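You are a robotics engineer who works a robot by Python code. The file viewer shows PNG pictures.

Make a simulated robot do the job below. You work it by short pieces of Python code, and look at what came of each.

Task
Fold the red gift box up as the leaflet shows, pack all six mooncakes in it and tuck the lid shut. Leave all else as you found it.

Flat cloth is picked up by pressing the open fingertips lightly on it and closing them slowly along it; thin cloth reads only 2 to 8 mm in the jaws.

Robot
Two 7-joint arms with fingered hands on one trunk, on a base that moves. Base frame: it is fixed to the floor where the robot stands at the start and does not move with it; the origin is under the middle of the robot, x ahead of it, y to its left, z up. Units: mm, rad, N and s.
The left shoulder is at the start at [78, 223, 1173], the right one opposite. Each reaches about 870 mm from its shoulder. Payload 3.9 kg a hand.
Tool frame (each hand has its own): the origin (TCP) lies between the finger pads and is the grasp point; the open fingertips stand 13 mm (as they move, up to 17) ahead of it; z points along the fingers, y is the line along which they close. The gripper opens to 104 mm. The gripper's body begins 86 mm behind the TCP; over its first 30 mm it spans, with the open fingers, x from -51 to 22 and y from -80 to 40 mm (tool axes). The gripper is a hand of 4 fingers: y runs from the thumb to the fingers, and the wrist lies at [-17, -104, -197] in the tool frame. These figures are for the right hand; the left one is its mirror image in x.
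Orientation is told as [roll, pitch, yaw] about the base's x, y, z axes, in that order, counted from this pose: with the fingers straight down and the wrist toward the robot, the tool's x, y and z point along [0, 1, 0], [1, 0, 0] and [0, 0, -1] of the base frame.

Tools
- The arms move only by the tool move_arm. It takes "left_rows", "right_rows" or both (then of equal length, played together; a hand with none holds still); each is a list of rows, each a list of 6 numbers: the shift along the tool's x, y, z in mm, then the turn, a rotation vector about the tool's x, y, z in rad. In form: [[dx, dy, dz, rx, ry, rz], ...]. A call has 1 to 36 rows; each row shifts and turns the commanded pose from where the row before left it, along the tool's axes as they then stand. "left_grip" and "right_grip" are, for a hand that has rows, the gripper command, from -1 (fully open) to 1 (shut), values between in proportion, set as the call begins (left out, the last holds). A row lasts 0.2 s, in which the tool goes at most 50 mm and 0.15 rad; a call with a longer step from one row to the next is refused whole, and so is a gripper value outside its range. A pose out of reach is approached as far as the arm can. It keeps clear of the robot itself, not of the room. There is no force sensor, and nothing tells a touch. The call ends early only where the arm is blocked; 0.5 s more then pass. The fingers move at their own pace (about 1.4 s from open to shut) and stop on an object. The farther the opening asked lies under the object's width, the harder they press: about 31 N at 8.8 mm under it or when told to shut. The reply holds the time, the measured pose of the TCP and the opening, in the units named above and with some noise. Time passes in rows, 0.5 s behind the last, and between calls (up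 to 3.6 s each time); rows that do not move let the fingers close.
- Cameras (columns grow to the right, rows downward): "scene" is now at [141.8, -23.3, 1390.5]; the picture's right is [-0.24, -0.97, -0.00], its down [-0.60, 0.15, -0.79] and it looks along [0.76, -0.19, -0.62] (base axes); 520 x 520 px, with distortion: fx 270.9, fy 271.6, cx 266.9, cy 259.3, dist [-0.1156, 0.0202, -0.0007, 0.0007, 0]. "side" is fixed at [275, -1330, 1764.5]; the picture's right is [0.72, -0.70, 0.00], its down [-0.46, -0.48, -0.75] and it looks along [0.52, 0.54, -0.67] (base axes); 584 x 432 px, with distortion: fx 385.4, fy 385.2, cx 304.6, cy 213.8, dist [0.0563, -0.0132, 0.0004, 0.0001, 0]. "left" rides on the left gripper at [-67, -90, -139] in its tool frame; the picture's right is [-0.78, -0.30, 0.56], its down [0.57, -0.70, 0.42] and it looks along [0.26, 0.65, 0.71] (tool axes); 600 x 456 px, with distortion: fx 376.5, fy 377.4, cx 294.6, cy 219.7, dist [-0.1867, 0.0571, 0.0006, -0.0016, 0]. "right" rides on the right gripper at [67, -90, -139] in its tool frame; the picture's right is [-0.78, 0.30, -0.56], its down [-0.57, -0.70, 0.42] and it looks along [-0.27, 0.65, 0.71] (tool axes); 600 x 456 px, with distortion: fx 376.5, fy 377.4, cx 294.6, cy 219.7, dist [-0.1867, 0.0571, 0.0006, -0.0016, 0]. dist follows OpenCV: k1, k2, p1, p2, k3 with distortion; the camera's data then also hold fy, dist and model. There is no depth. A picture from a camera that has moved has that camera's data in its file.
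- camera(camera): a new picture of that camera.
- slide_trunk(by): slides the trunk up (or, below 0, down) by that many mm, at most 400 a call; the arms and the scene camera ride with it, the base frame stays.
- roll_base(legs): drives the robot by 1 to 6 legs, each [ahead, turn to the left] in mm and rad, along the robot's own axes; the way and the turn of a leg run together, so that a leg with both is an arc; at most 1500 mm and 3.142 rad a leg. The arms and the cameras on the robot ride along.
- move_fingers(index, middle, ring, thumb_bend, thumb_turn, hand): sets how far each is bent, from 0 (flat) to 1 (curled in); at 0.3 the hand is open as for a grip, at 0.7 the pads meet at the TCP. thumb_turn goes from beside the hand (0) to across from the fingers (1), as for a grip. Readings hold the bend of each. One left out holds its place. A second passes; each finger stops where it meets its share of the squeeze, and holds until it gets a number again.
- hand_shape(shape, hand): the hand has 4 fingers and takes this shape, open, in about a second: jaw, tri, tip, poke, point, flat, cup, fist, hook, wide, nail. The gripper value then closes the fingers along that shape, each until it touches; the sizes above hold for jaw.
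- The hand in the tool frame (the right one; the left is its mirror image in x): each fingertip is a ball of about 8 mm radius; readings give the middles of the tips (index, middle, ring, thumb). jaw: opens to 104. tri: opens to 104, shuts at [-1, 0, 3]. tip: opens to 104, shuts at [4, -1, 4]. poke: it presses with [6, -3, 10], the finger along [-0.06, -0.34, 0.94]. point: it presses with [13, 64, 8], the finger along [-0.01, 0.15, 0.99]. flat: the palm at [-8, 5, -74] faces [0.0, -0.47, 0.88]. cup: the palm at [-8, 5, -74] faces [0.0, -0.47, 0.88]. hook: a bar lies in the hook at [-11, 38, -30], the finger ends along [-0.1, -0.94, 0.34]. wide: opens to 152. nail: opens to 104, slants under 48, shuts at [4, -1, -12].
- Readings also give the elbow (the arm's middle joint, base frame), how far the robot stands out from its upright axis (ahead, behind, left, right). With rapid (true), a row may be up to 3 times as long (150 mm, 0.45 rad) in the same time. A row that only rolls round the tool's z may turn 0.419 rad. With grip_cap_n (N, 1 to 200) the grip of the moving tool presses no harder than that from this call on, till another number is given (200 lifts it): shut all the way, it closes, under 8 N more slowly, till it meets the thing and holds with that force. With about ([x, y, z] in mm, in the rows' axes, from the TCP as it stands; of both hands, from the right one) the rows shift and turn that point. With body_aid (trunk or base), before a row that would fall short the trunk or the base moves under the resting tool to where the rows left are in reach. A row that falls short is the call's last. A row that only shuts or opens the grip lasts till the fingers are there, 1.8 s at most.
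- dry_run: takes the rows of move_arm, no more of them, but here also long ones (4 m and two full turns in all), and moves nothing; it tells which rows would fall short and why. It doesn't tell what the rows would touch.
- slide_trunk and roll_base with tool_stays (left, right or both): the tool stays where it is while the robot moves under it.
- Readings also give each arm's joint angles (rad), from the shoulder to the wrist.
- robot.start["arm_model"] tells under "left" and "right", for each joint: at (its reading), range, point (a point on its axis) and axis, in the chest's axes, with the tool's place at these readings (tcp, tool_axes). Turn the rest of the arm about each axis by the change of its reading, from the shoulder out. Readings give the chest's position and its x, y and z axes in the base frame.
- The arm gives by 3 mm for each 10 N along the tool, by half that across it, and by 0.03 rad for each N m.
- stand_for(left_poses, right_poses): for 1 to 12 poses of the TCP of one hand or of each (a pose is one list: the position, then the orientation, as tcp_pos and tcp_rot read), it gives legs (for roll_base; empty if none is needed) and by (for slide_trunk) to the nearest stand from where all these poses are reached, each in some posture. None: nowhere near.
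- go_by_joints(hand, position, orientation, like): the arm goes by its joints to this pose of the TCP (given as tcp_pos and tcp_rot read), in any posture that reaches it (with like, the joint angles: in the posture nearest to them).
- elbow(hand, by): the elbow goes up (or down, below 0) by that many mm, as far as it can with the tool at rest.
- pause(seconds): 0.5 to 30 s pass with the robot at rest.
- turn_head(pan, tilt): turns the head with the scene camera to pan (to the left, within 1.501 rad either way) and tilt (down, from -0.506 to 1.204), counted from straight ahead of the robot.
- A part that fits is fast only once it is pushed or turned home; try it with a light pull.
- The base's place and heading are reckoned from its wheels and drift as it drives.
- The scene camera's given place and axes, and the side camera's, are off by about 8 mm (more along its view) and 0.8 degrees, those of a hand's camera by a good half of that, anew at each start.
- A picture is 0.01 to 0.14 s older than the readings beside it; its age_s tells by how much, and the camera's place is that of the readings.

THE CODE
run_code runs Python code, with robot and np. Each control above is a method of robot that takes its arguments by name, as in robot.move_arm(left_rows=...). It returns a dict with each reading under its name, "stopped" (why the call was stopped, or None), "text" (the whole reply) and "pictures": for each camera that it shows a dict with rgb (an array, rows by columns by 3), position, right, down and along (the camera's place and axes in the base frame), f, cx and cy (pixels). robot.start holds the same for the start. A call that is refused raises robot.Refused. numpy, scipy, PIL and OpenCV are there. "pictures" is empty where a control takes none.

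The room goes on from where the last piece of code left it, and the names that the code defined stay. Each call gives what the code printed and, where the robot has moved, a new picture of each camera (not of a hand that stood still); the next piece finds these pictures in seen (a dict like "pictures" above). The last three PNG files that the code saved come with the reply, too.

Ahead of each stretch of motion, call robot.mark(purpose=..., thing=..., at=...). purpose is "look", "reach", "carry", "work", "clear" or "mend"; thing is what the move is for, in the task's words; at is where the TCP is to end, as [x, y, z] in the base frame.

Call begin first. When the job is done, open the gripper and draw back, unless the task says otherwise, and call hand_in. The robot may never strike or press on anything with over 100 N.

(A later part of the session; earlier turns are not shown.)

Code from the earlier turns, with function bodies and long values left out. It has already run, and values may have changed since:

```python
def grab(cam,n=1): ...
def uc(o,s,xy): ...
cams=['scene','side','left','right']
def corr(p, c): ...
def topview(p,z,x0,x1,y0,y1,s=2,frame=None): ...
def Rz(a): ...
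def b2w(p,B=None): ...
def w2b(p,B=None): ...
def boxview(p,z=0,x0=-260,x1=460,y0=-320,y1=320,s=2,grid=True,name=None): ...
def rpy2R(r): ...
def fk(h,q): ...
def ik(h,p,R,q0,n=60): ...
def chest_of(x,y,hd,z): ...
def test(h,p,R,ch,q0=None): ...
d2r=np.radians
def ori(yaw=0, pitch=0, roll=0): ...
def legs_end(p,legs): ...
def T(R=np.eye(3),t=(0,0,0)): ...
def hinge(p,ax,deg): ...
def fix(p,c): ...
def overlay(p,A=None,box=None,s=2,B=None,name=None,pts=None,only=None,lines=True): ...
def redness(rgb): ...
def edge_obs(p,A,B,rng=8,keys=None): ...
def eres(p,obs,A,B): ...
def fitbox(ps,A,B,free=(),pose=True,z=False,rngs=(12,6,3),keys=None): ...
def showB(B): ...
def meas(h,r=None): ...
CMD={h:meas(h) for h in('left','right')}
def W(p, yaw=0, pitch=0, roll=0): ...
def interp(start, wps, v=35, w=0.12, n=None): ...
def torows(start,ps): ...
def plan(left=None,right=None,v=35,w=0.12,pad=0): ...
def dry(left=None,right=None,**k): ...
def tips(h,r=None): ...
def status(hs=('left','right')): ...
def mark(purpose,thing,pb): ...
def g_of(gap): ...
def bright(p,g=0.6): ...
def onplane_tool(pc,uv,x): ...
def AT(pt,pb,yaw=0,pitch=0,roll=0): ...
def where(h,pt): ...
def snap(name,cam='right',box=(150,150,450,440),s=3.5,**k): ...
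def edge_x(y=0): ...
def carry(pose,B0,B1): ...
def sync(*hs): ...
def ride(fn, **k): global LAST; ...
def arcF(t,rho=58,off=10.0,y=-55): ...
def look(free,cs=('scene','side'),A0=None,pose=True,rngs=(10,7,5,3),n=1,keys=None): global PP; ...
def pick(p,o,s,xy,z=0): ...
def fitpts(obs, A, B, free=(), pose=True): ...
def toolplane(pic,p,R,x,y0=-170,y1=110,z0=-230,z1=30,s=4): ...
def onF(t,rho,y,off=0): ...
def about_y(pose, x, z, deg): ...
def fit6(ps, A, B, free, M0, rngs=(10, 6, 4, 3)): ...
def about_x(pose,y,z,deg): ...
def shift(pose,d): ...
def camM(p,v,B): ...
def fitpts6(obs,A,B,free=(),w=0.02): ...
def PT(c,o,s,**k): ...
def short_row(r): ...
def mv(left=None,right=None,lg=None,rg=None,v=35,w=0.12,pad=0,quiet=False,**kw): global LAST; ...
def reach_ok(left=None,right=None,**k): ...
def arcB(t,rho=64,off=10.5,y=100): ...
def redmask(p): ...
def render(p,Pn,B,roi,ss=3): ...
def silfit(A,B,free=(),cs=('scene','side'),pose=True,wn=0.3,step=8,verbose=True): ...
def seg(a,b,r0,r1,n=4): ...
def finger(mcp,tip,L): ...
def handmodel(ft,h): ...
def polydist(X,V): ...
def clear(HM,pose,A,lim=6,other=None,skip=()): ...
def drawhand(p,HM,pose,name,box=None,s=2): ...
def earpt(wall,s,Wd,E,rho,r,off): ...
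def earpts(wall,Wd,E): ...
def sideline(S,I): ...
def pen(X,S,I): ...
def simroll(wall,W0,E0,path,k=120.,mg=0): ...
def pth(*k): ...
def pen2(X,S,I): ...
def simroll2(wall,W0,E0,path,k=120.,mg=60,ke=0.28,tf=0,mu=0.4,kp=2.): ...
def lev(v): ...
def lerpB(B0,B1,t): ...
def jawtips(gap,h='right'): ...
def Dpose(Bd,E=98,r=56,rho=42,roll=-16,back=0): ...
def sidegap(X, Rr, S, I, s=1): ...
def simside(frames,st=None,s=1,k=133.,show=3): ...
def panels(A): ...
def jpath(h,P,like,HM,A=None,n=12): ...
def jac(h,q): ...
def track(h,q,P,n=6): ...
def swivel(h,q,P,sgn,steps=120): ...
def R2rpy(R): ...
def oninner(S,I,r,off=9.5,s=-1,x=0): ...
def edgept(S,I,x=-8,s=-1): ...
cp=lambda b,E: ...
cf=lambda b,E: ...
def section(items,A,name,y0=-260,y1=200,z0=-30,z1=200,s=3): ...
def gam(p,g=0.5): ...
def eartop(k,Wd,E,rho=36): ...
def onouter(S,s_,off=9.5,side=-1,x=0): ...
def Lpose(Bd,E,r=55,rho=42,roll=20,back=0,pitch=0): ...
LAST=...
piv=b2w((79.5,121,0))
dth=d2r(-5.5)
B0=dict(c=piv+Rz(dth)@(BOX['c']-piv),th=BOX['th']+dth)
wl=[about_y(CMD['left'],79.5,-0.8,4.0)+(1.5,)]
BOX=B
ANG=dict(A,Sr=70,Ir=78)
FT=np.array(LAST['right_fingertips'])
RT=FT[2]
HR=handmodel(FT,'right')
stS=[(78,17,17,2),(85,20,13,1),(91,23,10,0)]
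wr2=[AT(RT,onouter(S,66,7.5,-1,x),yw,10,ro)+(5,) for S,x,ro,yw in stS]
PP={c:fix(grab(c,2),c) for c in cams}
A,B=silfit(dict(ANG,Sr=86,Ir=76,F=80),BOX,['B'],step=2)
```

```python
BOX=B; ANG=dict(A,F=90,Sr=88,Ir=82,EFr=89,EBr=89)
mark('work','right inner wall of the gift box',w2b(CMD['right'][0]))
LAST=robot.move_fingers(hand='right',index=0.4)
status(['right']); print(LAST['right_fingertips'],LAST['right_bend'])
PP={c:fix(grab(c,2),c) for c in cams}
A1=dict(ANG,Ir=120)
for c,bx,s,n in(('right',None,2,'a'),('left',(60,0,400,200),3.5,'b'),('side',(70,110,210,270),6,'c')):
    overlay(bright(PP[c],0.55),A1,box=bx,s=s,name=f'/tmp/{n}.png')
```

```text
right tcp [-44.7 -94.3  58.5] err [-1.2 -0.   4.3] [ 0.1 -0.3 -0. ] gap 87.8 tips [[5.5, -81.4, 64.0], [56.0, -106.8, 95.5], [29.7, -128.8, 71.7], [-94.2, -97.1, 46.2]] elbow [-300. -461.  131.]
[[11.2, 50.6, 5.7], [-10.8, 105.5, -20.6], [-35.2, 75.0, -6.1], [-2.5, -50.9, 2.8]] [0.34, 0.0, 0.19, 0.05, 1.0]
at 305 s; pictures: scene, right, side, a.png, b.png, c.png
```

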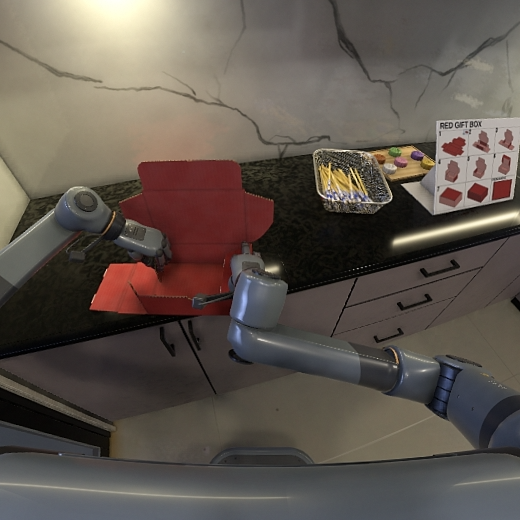

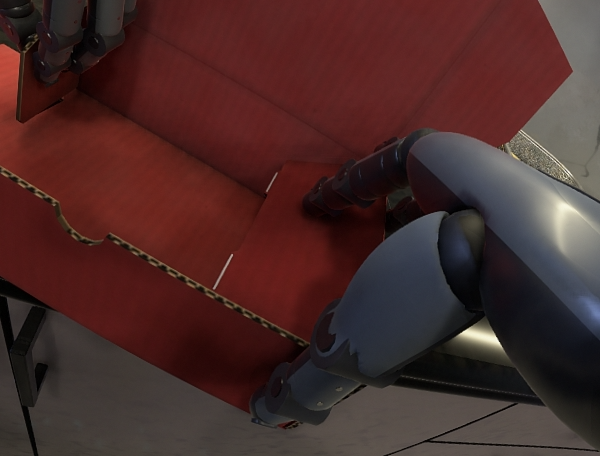

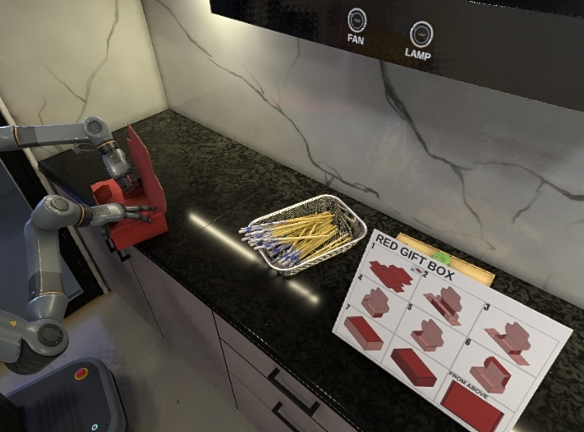

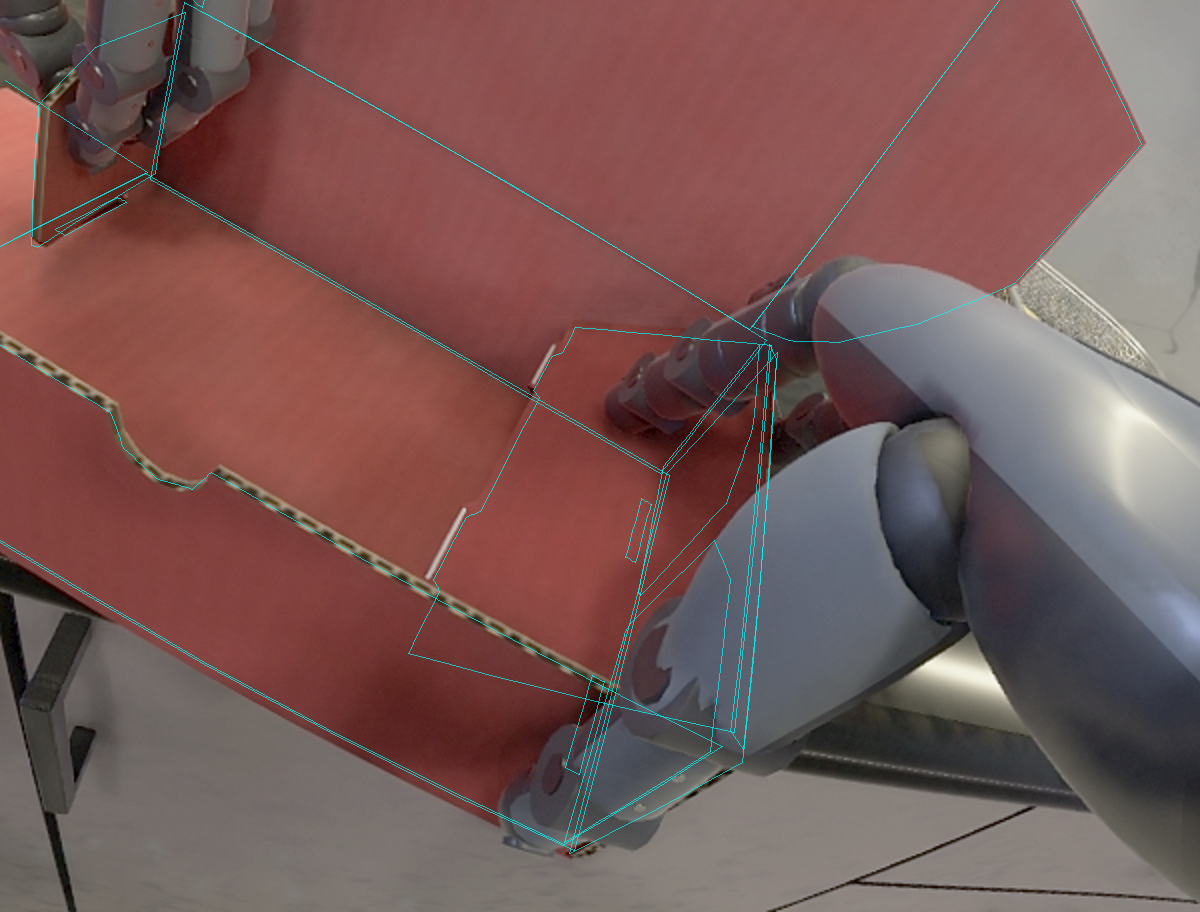

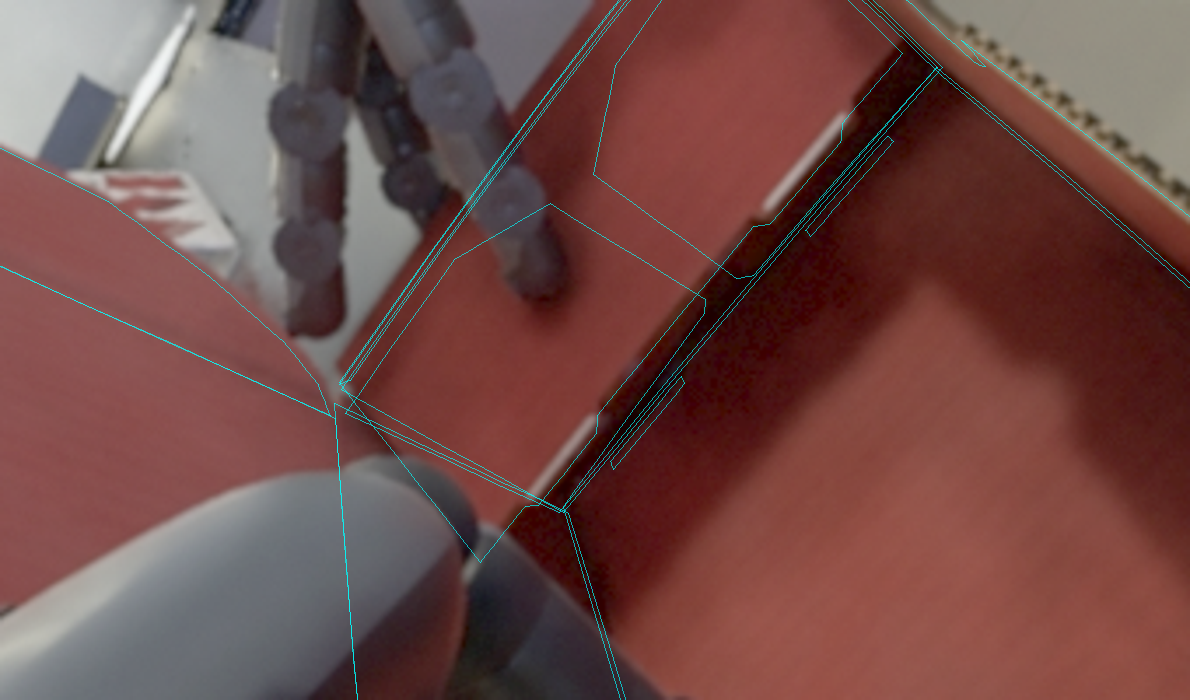

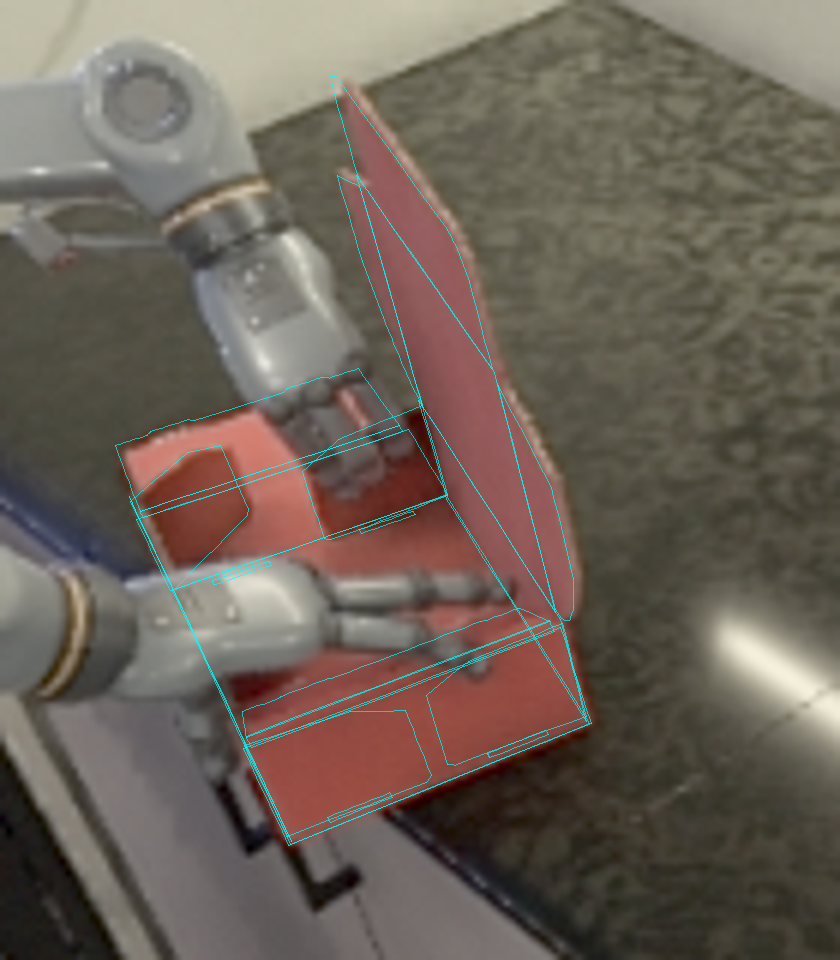

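```python
FT=np.array([[10.5,45,6.5],[-10.8,105.5,-20.6],[-35.4,72,-4],[-2.5,-51,2.8]]); RT=FT[2]; HR=handmodel(FT,'right')
print(w2b(CMD['right'][0]+FT@CMD['right'][1].T).round())
def Iof(p):
    d=np.array([p[1]+117.5,73-p[2]]); return 90+np.degrees(np.arctan2(d[1],d[0])+np.arcsin(9.5/np.hypot(*d))),np.sqrt(d@d-90)
wr=[AT(RT,(27,y,z),yw,10,ro)+(5,) for y,z,yw,ro in((-132,63,-1,2),(-133,60,-3,-7),(-133,58,-5,-16))]
wr3=[AT(RT,(27,y,z),yw,10,ro)+(4,) for y,z,yw,ro in((-133,58,-7,-26),(-133,59,-9,-36))]
for P in wr+wr3:
    X=w2b(P[0]+FT@P[1].T); I,r=Iof(X[0]); print(X.round().tolist(),round(I),round(r),clear(HR,P,dict(ANG,Sr=90,Ir=min(I,180)),lim=3))
if reach_ok(right=wr+wr3,w=0.07):
    mv(right=wr,w=0.07); status(['left']); print(LAST['right_fingertips'],Iof(tips('right')[0]))
PP={c:fix(grab(c,2),c) for c in cams}
A1=dict(ANG,Sr=90,Ir=Iof(tips('right')[0])[0])
for c,bx,s,n in(('right',None,2,'a'),('left',(60,0,400,200),3.5,'b'),('side',(70,110,210,270),6,'c')):
    overlay(bright(PP[c],0.55),A1,box=bx,s=s,name=f'/tmp/{n}.png')
```

```text
[[   1.  -82.   58.]
 [  57. -107.   91.]
 [  28. -129.   65.]
 [ -93.  -97.   42.]]
[[3.0, -85.0, 50.0], [57.0, -109.0, 86.0], [27.0, -132.0, 63.0], [-93.0, -97.0, 36.0]] 140 39 ringtip/Rr -1, ringtip/Sr -1, indextip/Ir 0, ring/Sr 0, ring/Rr 0, ringtip/EBr 2
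[[6.0, -88.0, 40.0], [59.0, -108.0, 79.0], [27.0, -133.0, 60.0], [-90.0, -95.0, 28.0]] 150 44 ring/Rr -3, ringtip/Rr -3, ring/Sr -3, ringtip/Sr -3, thenar/F -1, thumb/F -0, indextip/Ir 1, ringtip/EBr 1, middletip/Rr 2, ring/Ir 2, ringtip/Ir 2, middletip/Ir 2, thumbtip/F 3
[[8.0, -90.0, 31.0], [61.0, -108.0, 73.0], [27.0, -133.0, 58.0], [-88.0, -93.0, 21.0]] 158 49 thenar/F -7, ring/Rr -6, ringtip/Rr -6, ring/Sr -6, ringtip/Sr -6, thumb/F -6, ring/Ir -1, ringtip/Ir -1, ring/EBr -0, ringtip/EBr -0, middletip/Ir 0, middletip/Rr 0, indextip/Ir 1, thumbtip/F 1
[[10.0, -94.0, 24.0], [63.0, -108.0, 68.0], [27.0, -133.0, 58.0], [-86.0, -92.0, 16.0]] 164 53 thenar/F -12, thumb/F -10, ring/Rr -9, ringtip/Rr -9, ring/Sr -8, ringtip/Sr -8, ring/Ir -3, ringtip/Ir -3, ring/EBr -3, ringtip/EBr -3, thumbtip/F -2, middletip/Ir -1, indextip/Ir 1, middletip/Rr 1, middletip/EBr 3
[[12.0, -99.0, 19.0], [64.0, -109.0, 64.0], [27.0, -133.0, 59.0], [-85.0, -92.0, 13.0]] 171 56 thenar/F -13, thumb/F -12, ring/Sr -10, ringtip/Sr -10, ring/Rr -10, ringtip/Rr -10, ring/Ir -5, ringtip/Ir -5, ring/EBr -5, ringtip/EBr -5, thumbtip/F -4, middletip/Ir -2, indextip/Ir 1, middletip/EBr 2, middletip/Rr 2
right tcp [-41.9 -95.2  37. ] err [-3.5 -0.9  4.9] [ 0.1 -0.3  0.1] gap 82.6 tips [[6.6, -90.1, 36.8], [57.0, -108.5, 78.2], [22.2, -134.1, 63.3], [-90.8, -93.3, 31.8]] elbow [-254. -376.  146.]
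left tcp [ 27.9 107.7  47.3] err [ 0.5 -1.8  2. ] [ 0.2 -0.1 -0.1] gap 0.3 tips [[22.1, 104.7, 42.1], [39.8, 104.8, 45.1], [56.6, 107.9, 52.3], [28.2, 117.2, 45.5]] elbow [-318.  309.  251.]
[[11.2, 47.1, 5.9], [-10.8, 105.5, -20.6], [-35.8, 70.8, -4.3], [-3.2, -49.0, -2.8]] (np.float64(154.99673667662012), np.float64(44.38048083546322))
at 307 s; pictures: scene, right, side, a.png, b.png, c.png
```

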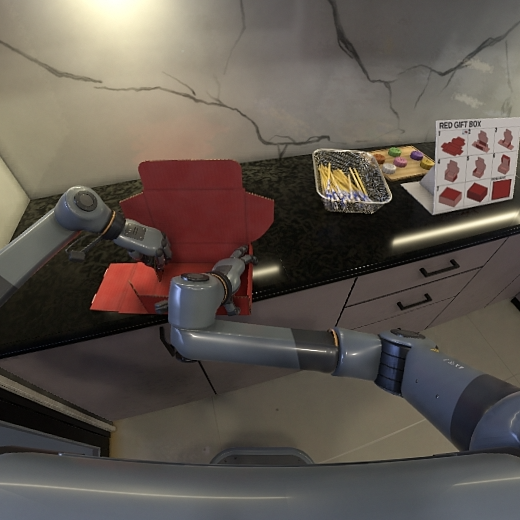

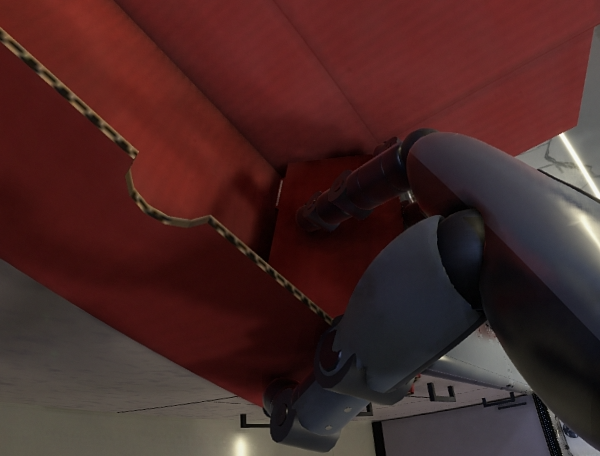

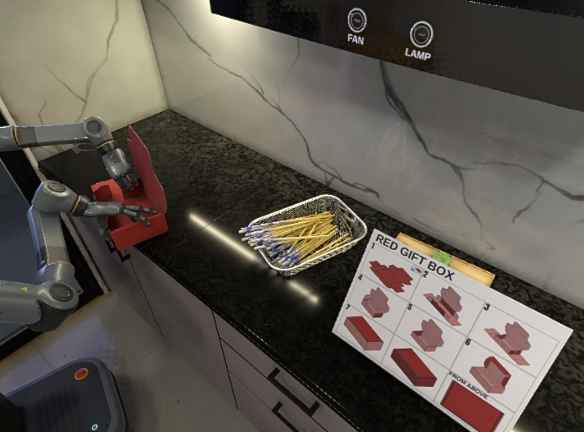

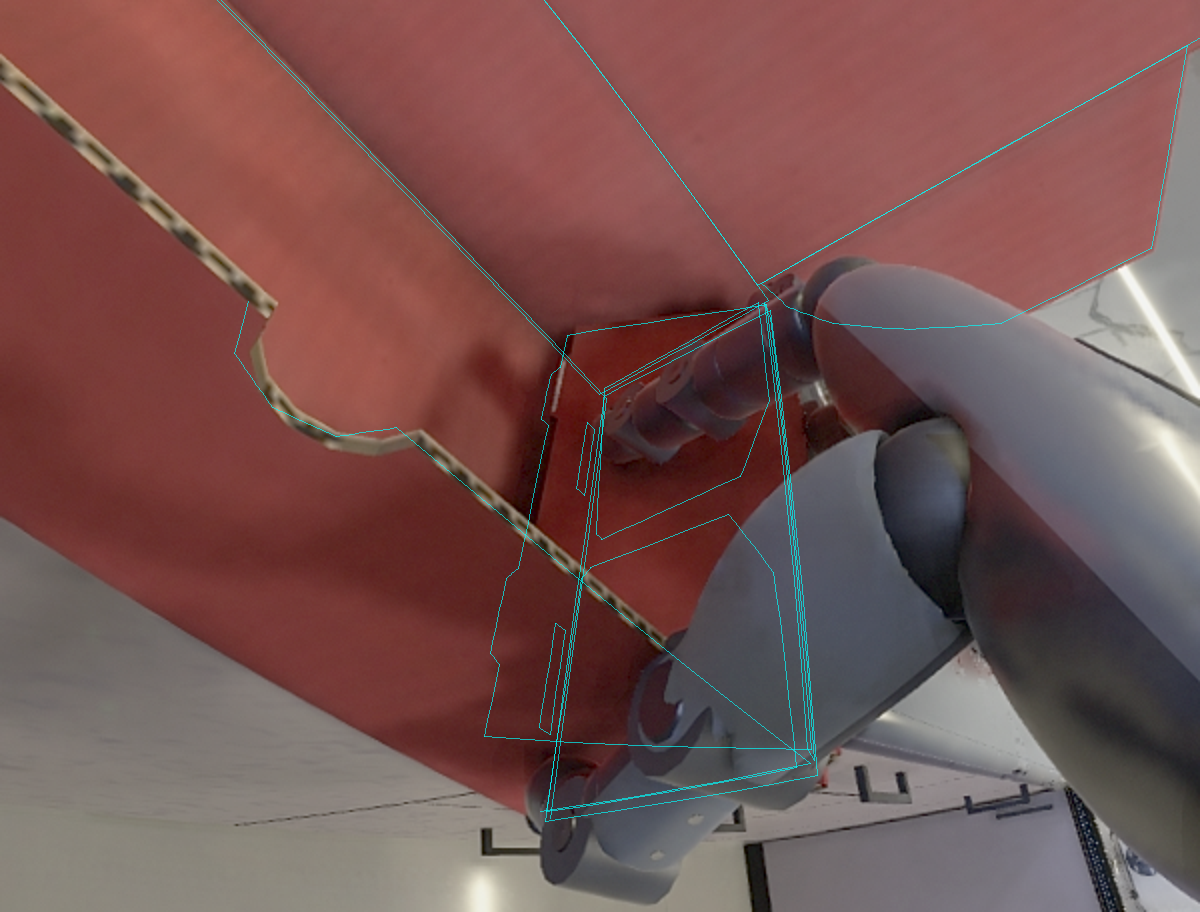

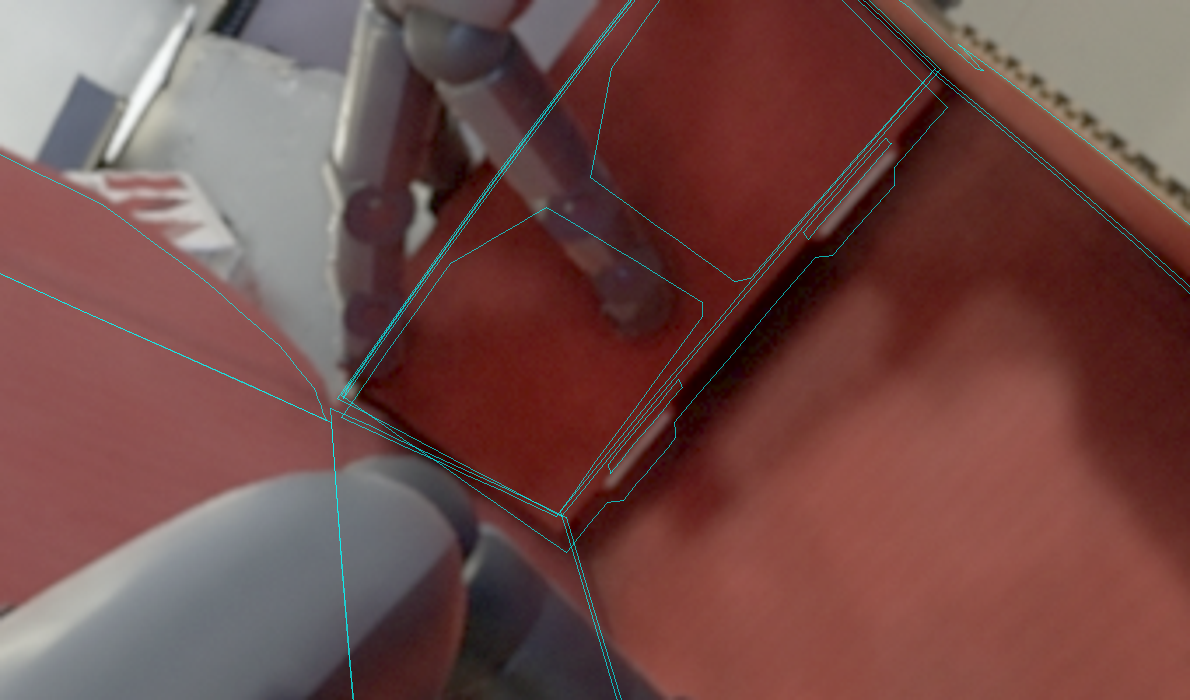

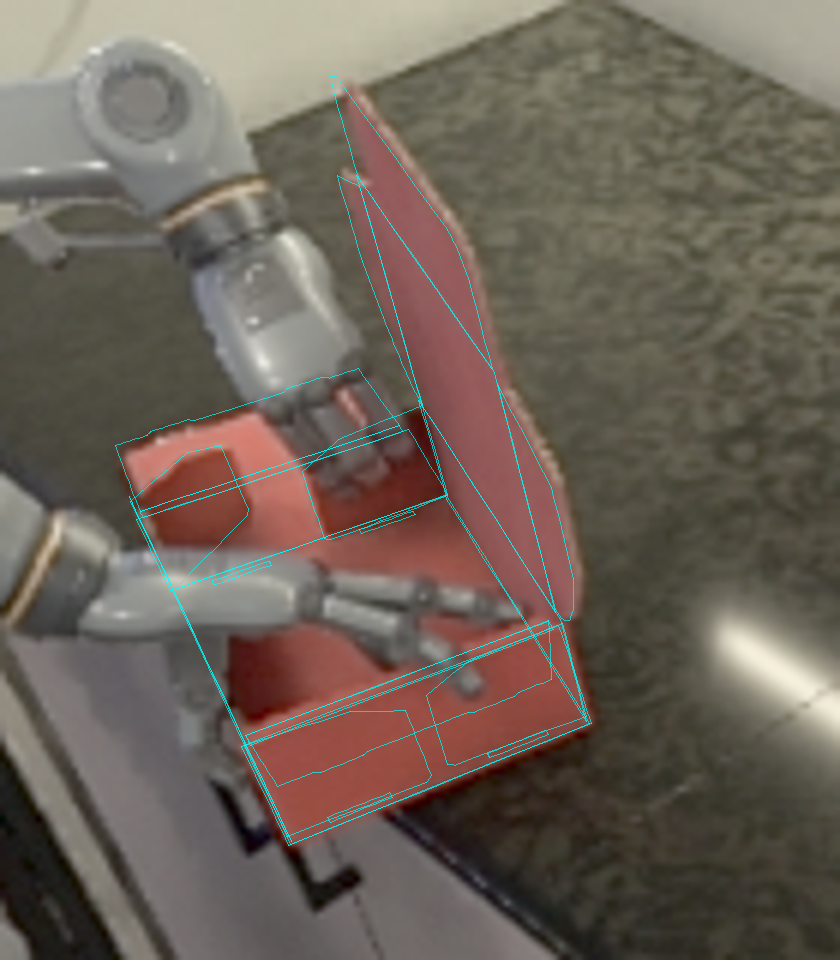

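```python
ANG=dict(ANG,Sr=90,Ir=157,F=91)
HLw=handmodel(jawtips(104,'left'),'left')
P1=W((22,116,40),-88,0,6); P2=W((20,118,16),-88,0,2); P3=W((20,118,3),-88,0,2)
for P in(P1,P2,P3): print(clear(HLw,P,dict(ANG,EBl=58),lim=5))
if reach_ok(left=[P1,P2,P3]):
    mark('work','floor of the gift box (hold it down)',w2b(P3[0]))
    mv(left=[CMD['left']+(1,),P1+(2,),P2+(10,),P3+(5,)],lg=-1)
print(LAST['left_fingertips']); status(['right'])
PP={c:fix(grab(c,1),c) for c in cams}
for c,bx,s,n in(('right',None,2,'a'),('left',None,2,'b'),('side',(70,110,210,270),6,'c')):
    overlay(bright(PP[c],0.55),dict(ANG,EBl=58),box=bx,s=s,name=f'/tmp/{n}.png')
```

```text
thumb/EBl -1, thumbtip/EBl -1
thumb/EBl -7, thenar/EBl -5, thumbtip/EBl 0, thumbtip/Sl 2, middletip/floor 3, indextip/floor 3
indextip/floor -9, thenar/EBl -9, middletip/floor -9, thumb/EBl -8, thumbtip/Sl -8, middletip/counter -7, indextip/counter -7, ringtip/floor -5, thumbtip/counter -4, ringtip/counter -2, thumbtip/EBl 0, middle/floor 4
left tcp [ 18.3 116.5  11.6] err [-1.7 -1.5  8.6] [-1.  -0.4 -0.1] gap 95.4 tips [[8.4, 56.1, 8.9], [31.8, 57.3, 10.4], [55.4, 58.0, 14.1], [16.5, 175.7, 8.9]] elbow [-311.  302.  238.]
[[-12.0, 60.0, 3.2], [11.5, 59.6, 2.7], [35.2, 59.7, 0.1], [0.1, -59.3, 1.7]]
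right tcp [-41.1 -94.   35.7] err [-2.7  0.2  3.6] [ 0.1 -0.3  0. ] gap 81.6 tips [[9.1, -88.7, 35.4], [57.7, -108.2, 75.7], [23.1, -133.3, 63.6], [-87.0, -90.0, 29.6]] elbow [-253. -378.  144.]
at 312 s; pictures: scene, left, side, a.png, b.png, c.png
```

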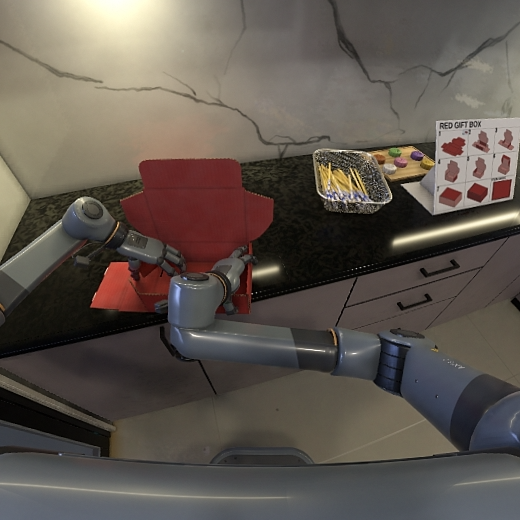

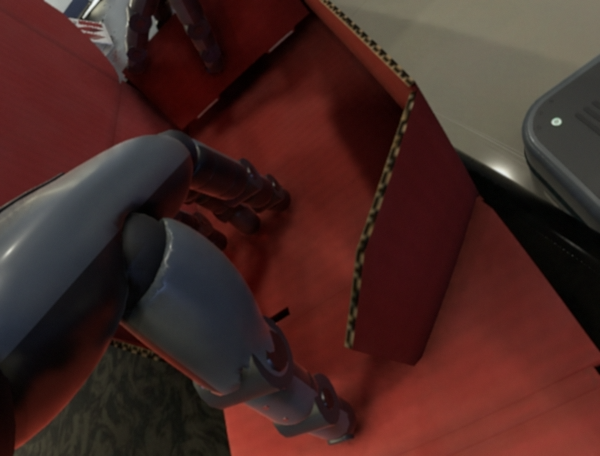

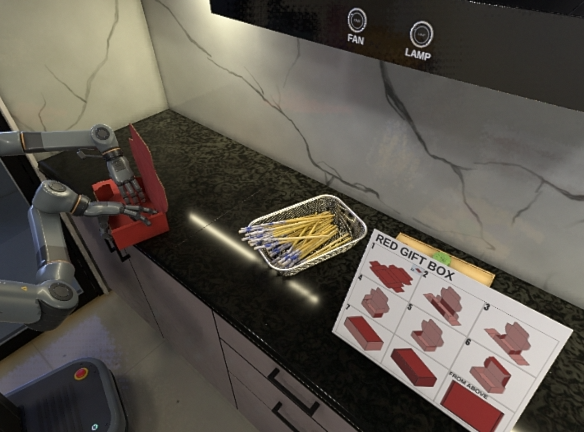

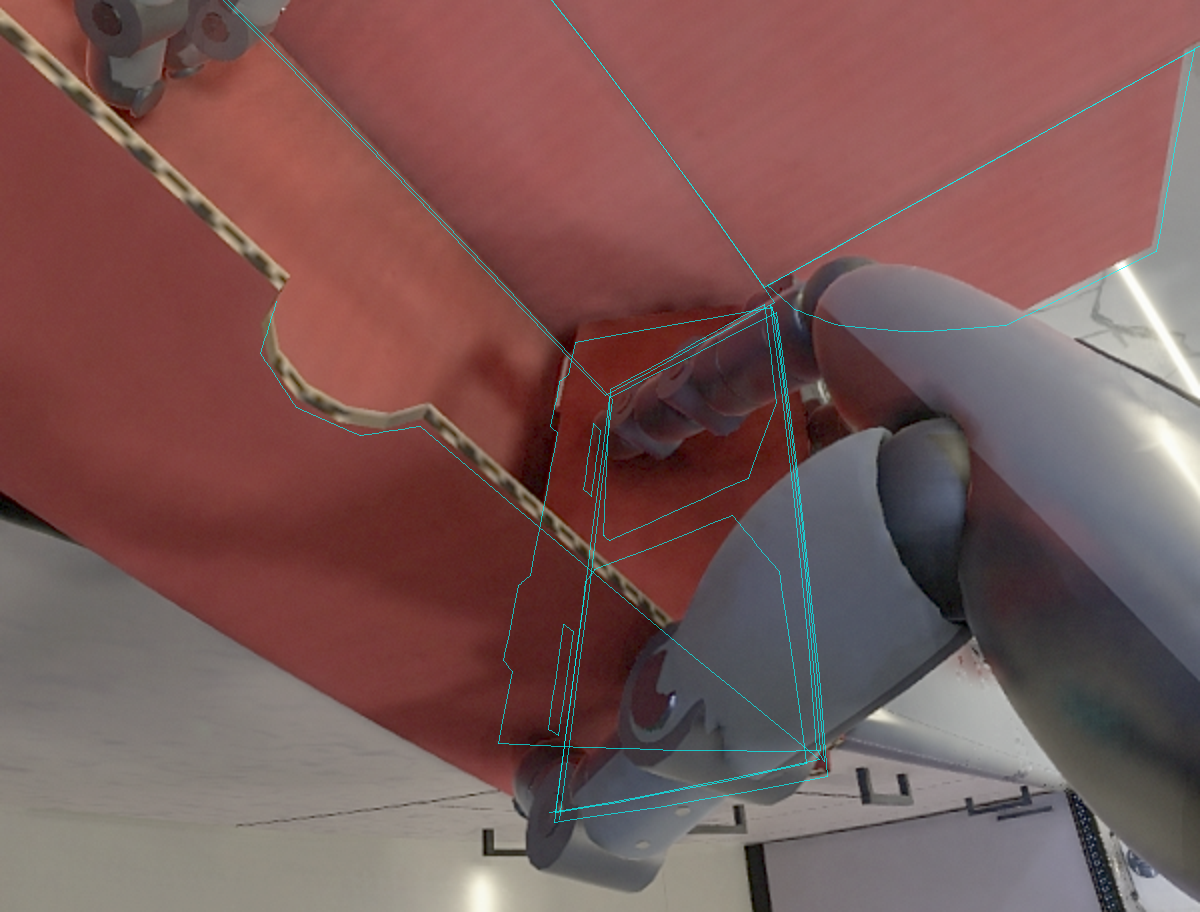

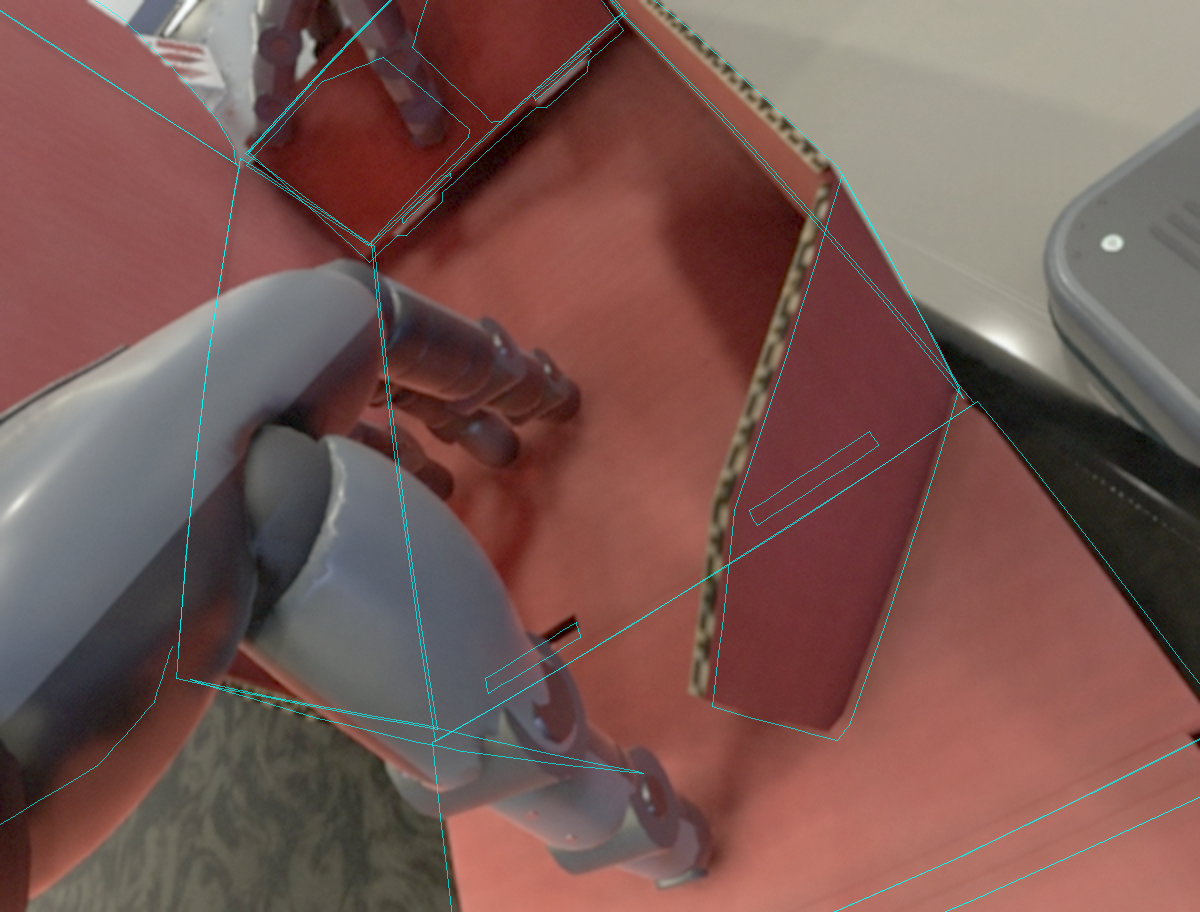

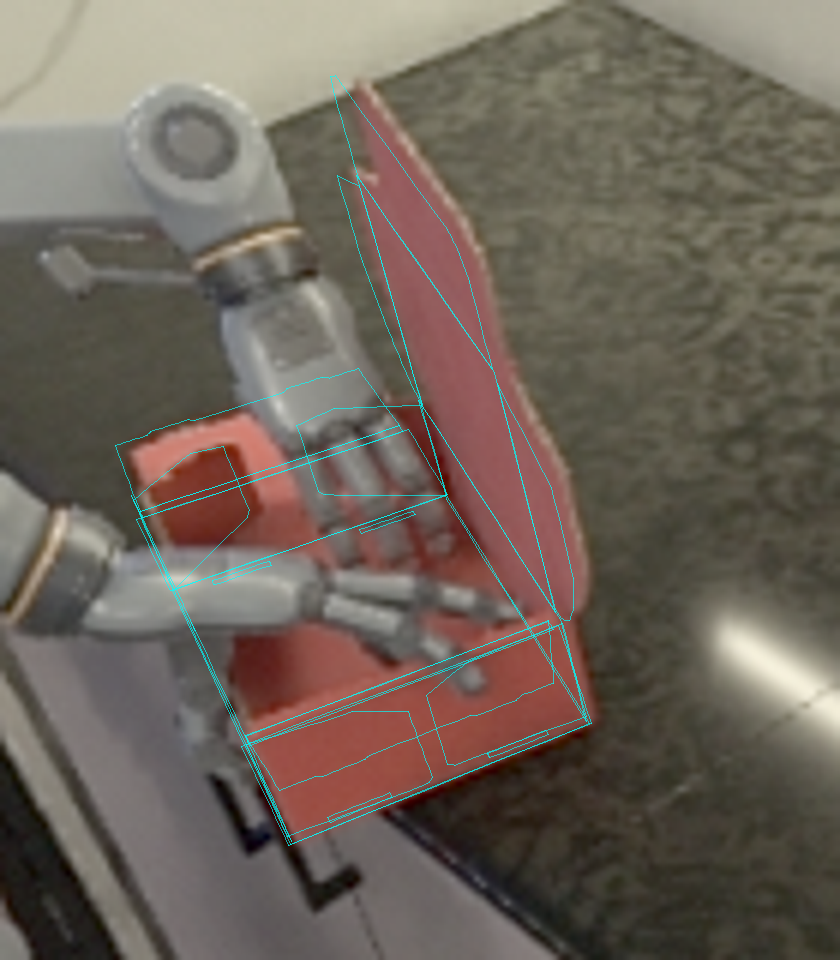

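```python
wr=[shift(CMD['right'],(0,-10,1))+(4,),shift(CMD['right'],(0,-22,1))+(3,)]
mark('work','right inner wall of the gift box (tabs into the slots)',w2b(wr[-1][0]))
mv(right=wr); status(['left']); print(LAST['right_fingertips'],Iof(tips('right')[0]))
print([k for k in LAST if k not in robot.start]); print(LAST['text'][:150], LAST['text'][-200:])
PP={c:fix(grab(c,2),c) for c in cams}
for c,bx,s,n in(('right',None,2,'a'),('left',(80,0,360,170),4.5,'b'),('side',(70,110,210,270),6,'c')):
    overlay(bright(PP[c],0.5),dict(ANG,Ir=180),box=bx,s=s,name=f'/tmp/{n}.png',lines=c!='left')
```

```text
right tcp [ -43.  -113.5   35.1] err [-4.6  2.7  2. ] [-0.4 -0.1  1.9] gap 72.8 tips [[1.7, -106.6, 33.8], [57.5, -124.0, 75.6], [21.1, -150.3, 62.0], [-85.2, -108.2, 36.5]] elbow [-260. -399.  142.]
left tcp [ 19.8 113.1  10.9] err [-0.2 -4.9  7.9] [-0.7 -0.4 -0.2] gap 92.1 tips [[9.8, 52.7, 7.8], [32.3, 51.3, 9.1], [56.8, 54.5, 13.0], [17.2, 167.3, 7.9]] elbow [-306.  296.  240.]
[[11.5, 43.3, 6.1], [-11.1, 106.5, -19.7], [-36.1, 69.7, -4.8], [0.4, -41.5, -9.4]] (np.float64(177.92710311618328), np.float64(39.55874026534898))
["right joints allow a turn about the tool's z of"]
clock: 313.8
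left_tcp_pos: [587.6, -101.6, 872.9]
left_tcp_rot: [0.043, -0.011, -1.707]
left_finger_gap: 92.1
left_shape: jaw
left_bend: [0.3, 0.29, 0 tands out: [597.0, 244.0, 522.0, 307.0]
chest position: [3.9, -268.4, 1220.8]
chest axes: [[0.9853, -0.1708, 0.0012], [0.1708, 0.9853, -0.0005], [-0.0011, 0.0007, 1.0]]
head pan, tilt: [-0.002, 0.852]
at 315 s; pictures: scene, right, left, side, a.png, b.png, c.png
```

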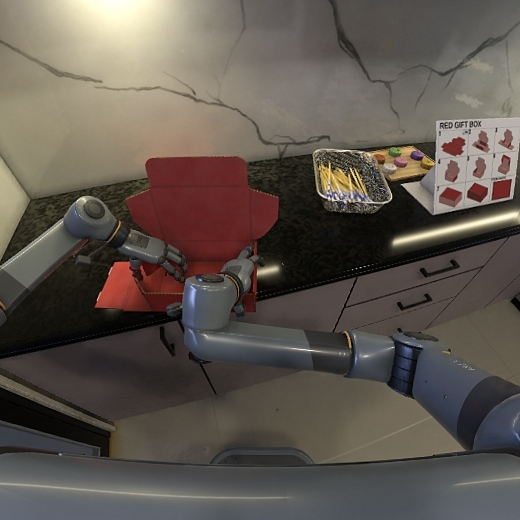

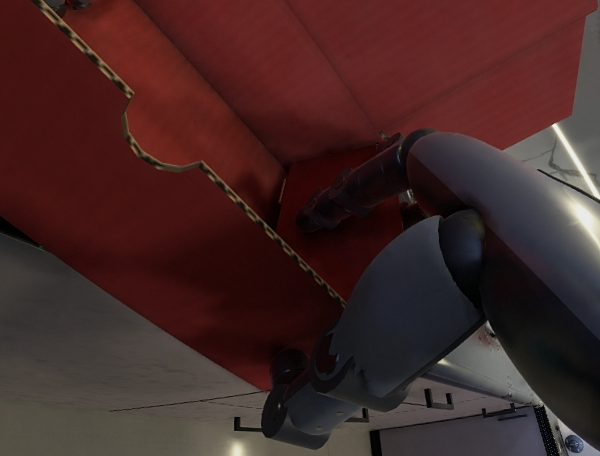

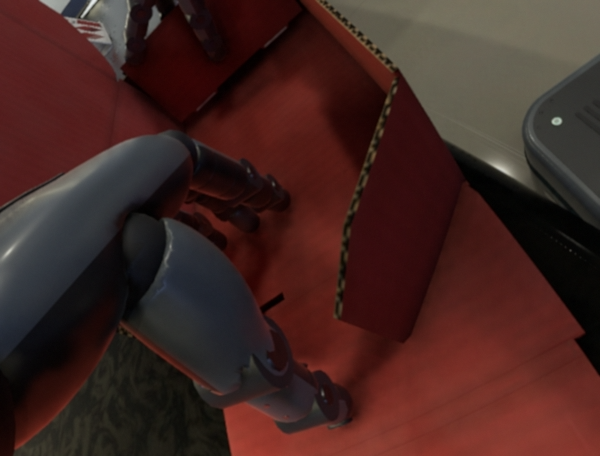

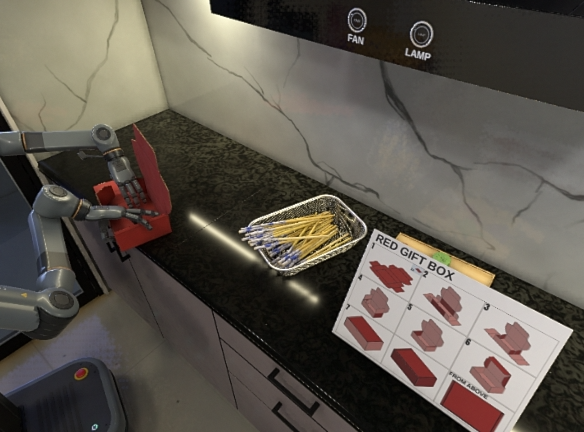

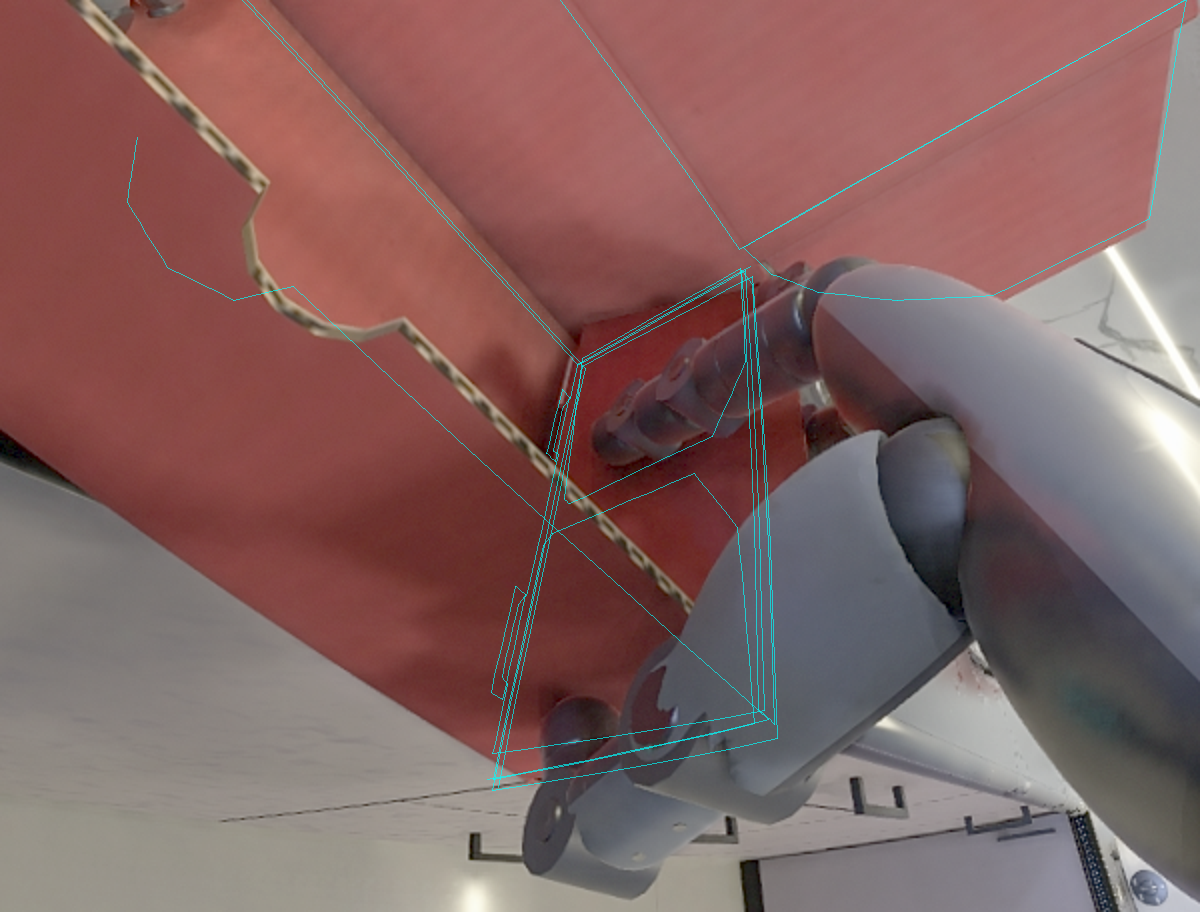

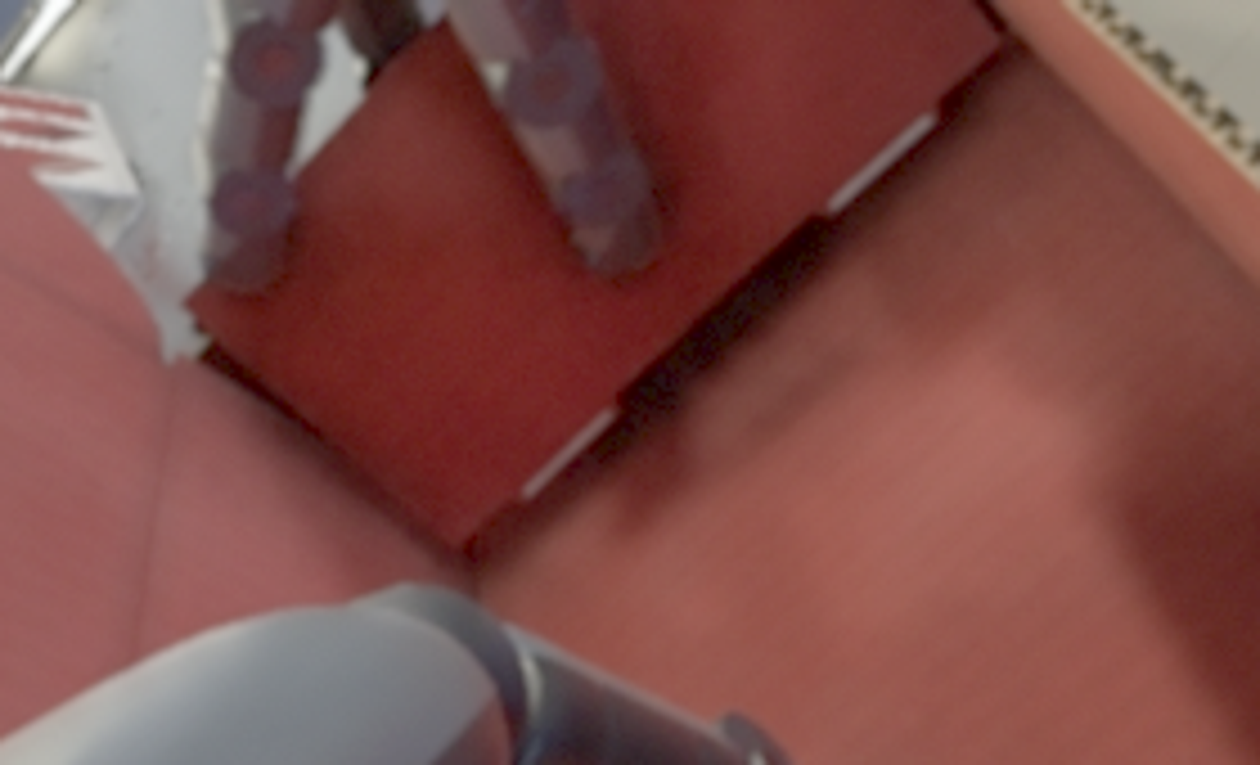

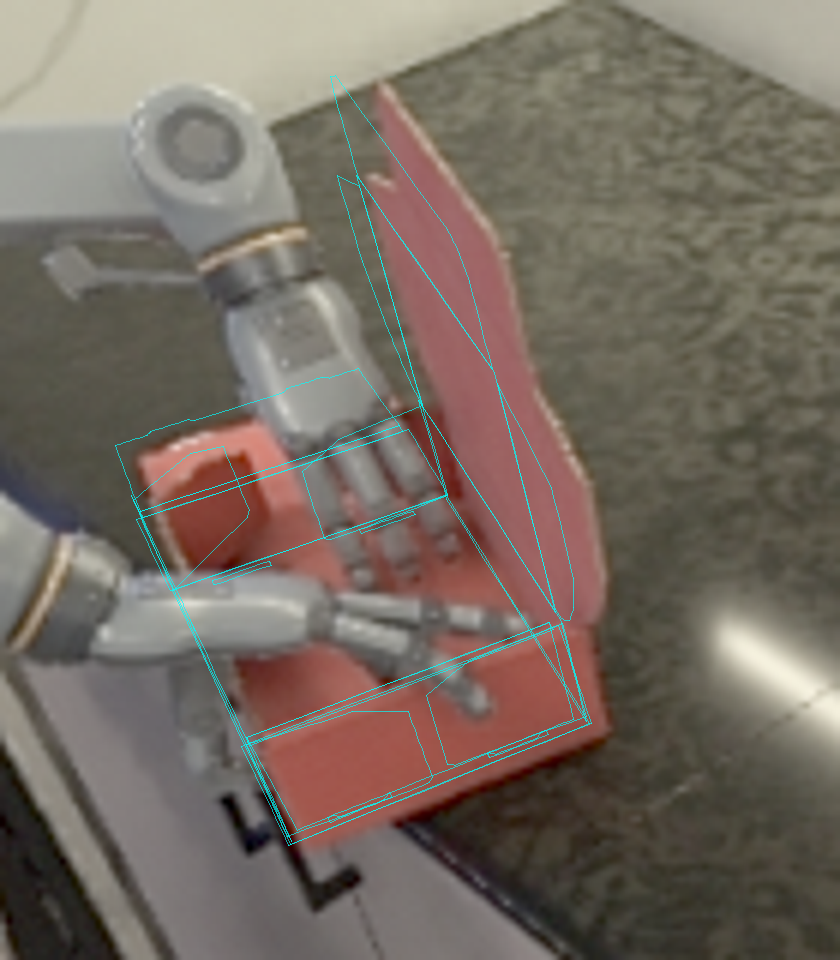

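```python
B0=dict(c=BOX['c']+Rz(BOX['th'])@np.array([8,-11,0]),th=BOX['th'])
A,B=silfit(dict(ANG,Ir=164,B=85,EBl=65),B0,['B'],step=2)
for c,bx,s,n in(('right',None,2,'a'),('left',None,2,'b')):
    overlay(bright(PP[c],0.5),A,box=bx,s=s,B=B,name=f'/tmp/{n}.png')
BOX=B; ANG=A; status()
print(Iof(tips('right')[0]))
```

```text
{'F': 91.0, 'B': 85.4, 'L': 0.0, 'EBl': 65.0, 'EBr': 89.0, 'EFl': 48.0, 'EFr': 89.0, 'TR': 0.0, 'Sl': 4.0, 'Il': 0.0, 'Sr': 90.0, 'Ir': 164.0} ([553.5, -222.8, 862.0], -9.6) cost 1986
left tcp [ 13.4 125.2  10.9] err [-0.2 -4.9  7.9] [-0.7 -0.4 -0.2] gap 92.1 tips [[3.4, 64.8, 7.8], [26.0, 63.4, 9.1], [50.4, 66.6, 13.0], [10.8, 179.4, 7.9]] elbow [-313.  308.  240.]
right tcp [ -49.3 -101.5   35.1] err [-4.6  2.7  2. ] [-0.4 -0.1  1.9] gap 72.8 tips [[-4.6, -94.5, 33.8], [51.2, -111.9, 75.6], [14.8, -138.2, 62.0], [-91.5, -96.2, 36.5]] elbow [-266. -387.  142.]
(np.float64(161.69778912662022), np.float64(44.41902898416306))
at 315 s; pictures: a.png, b.png
```

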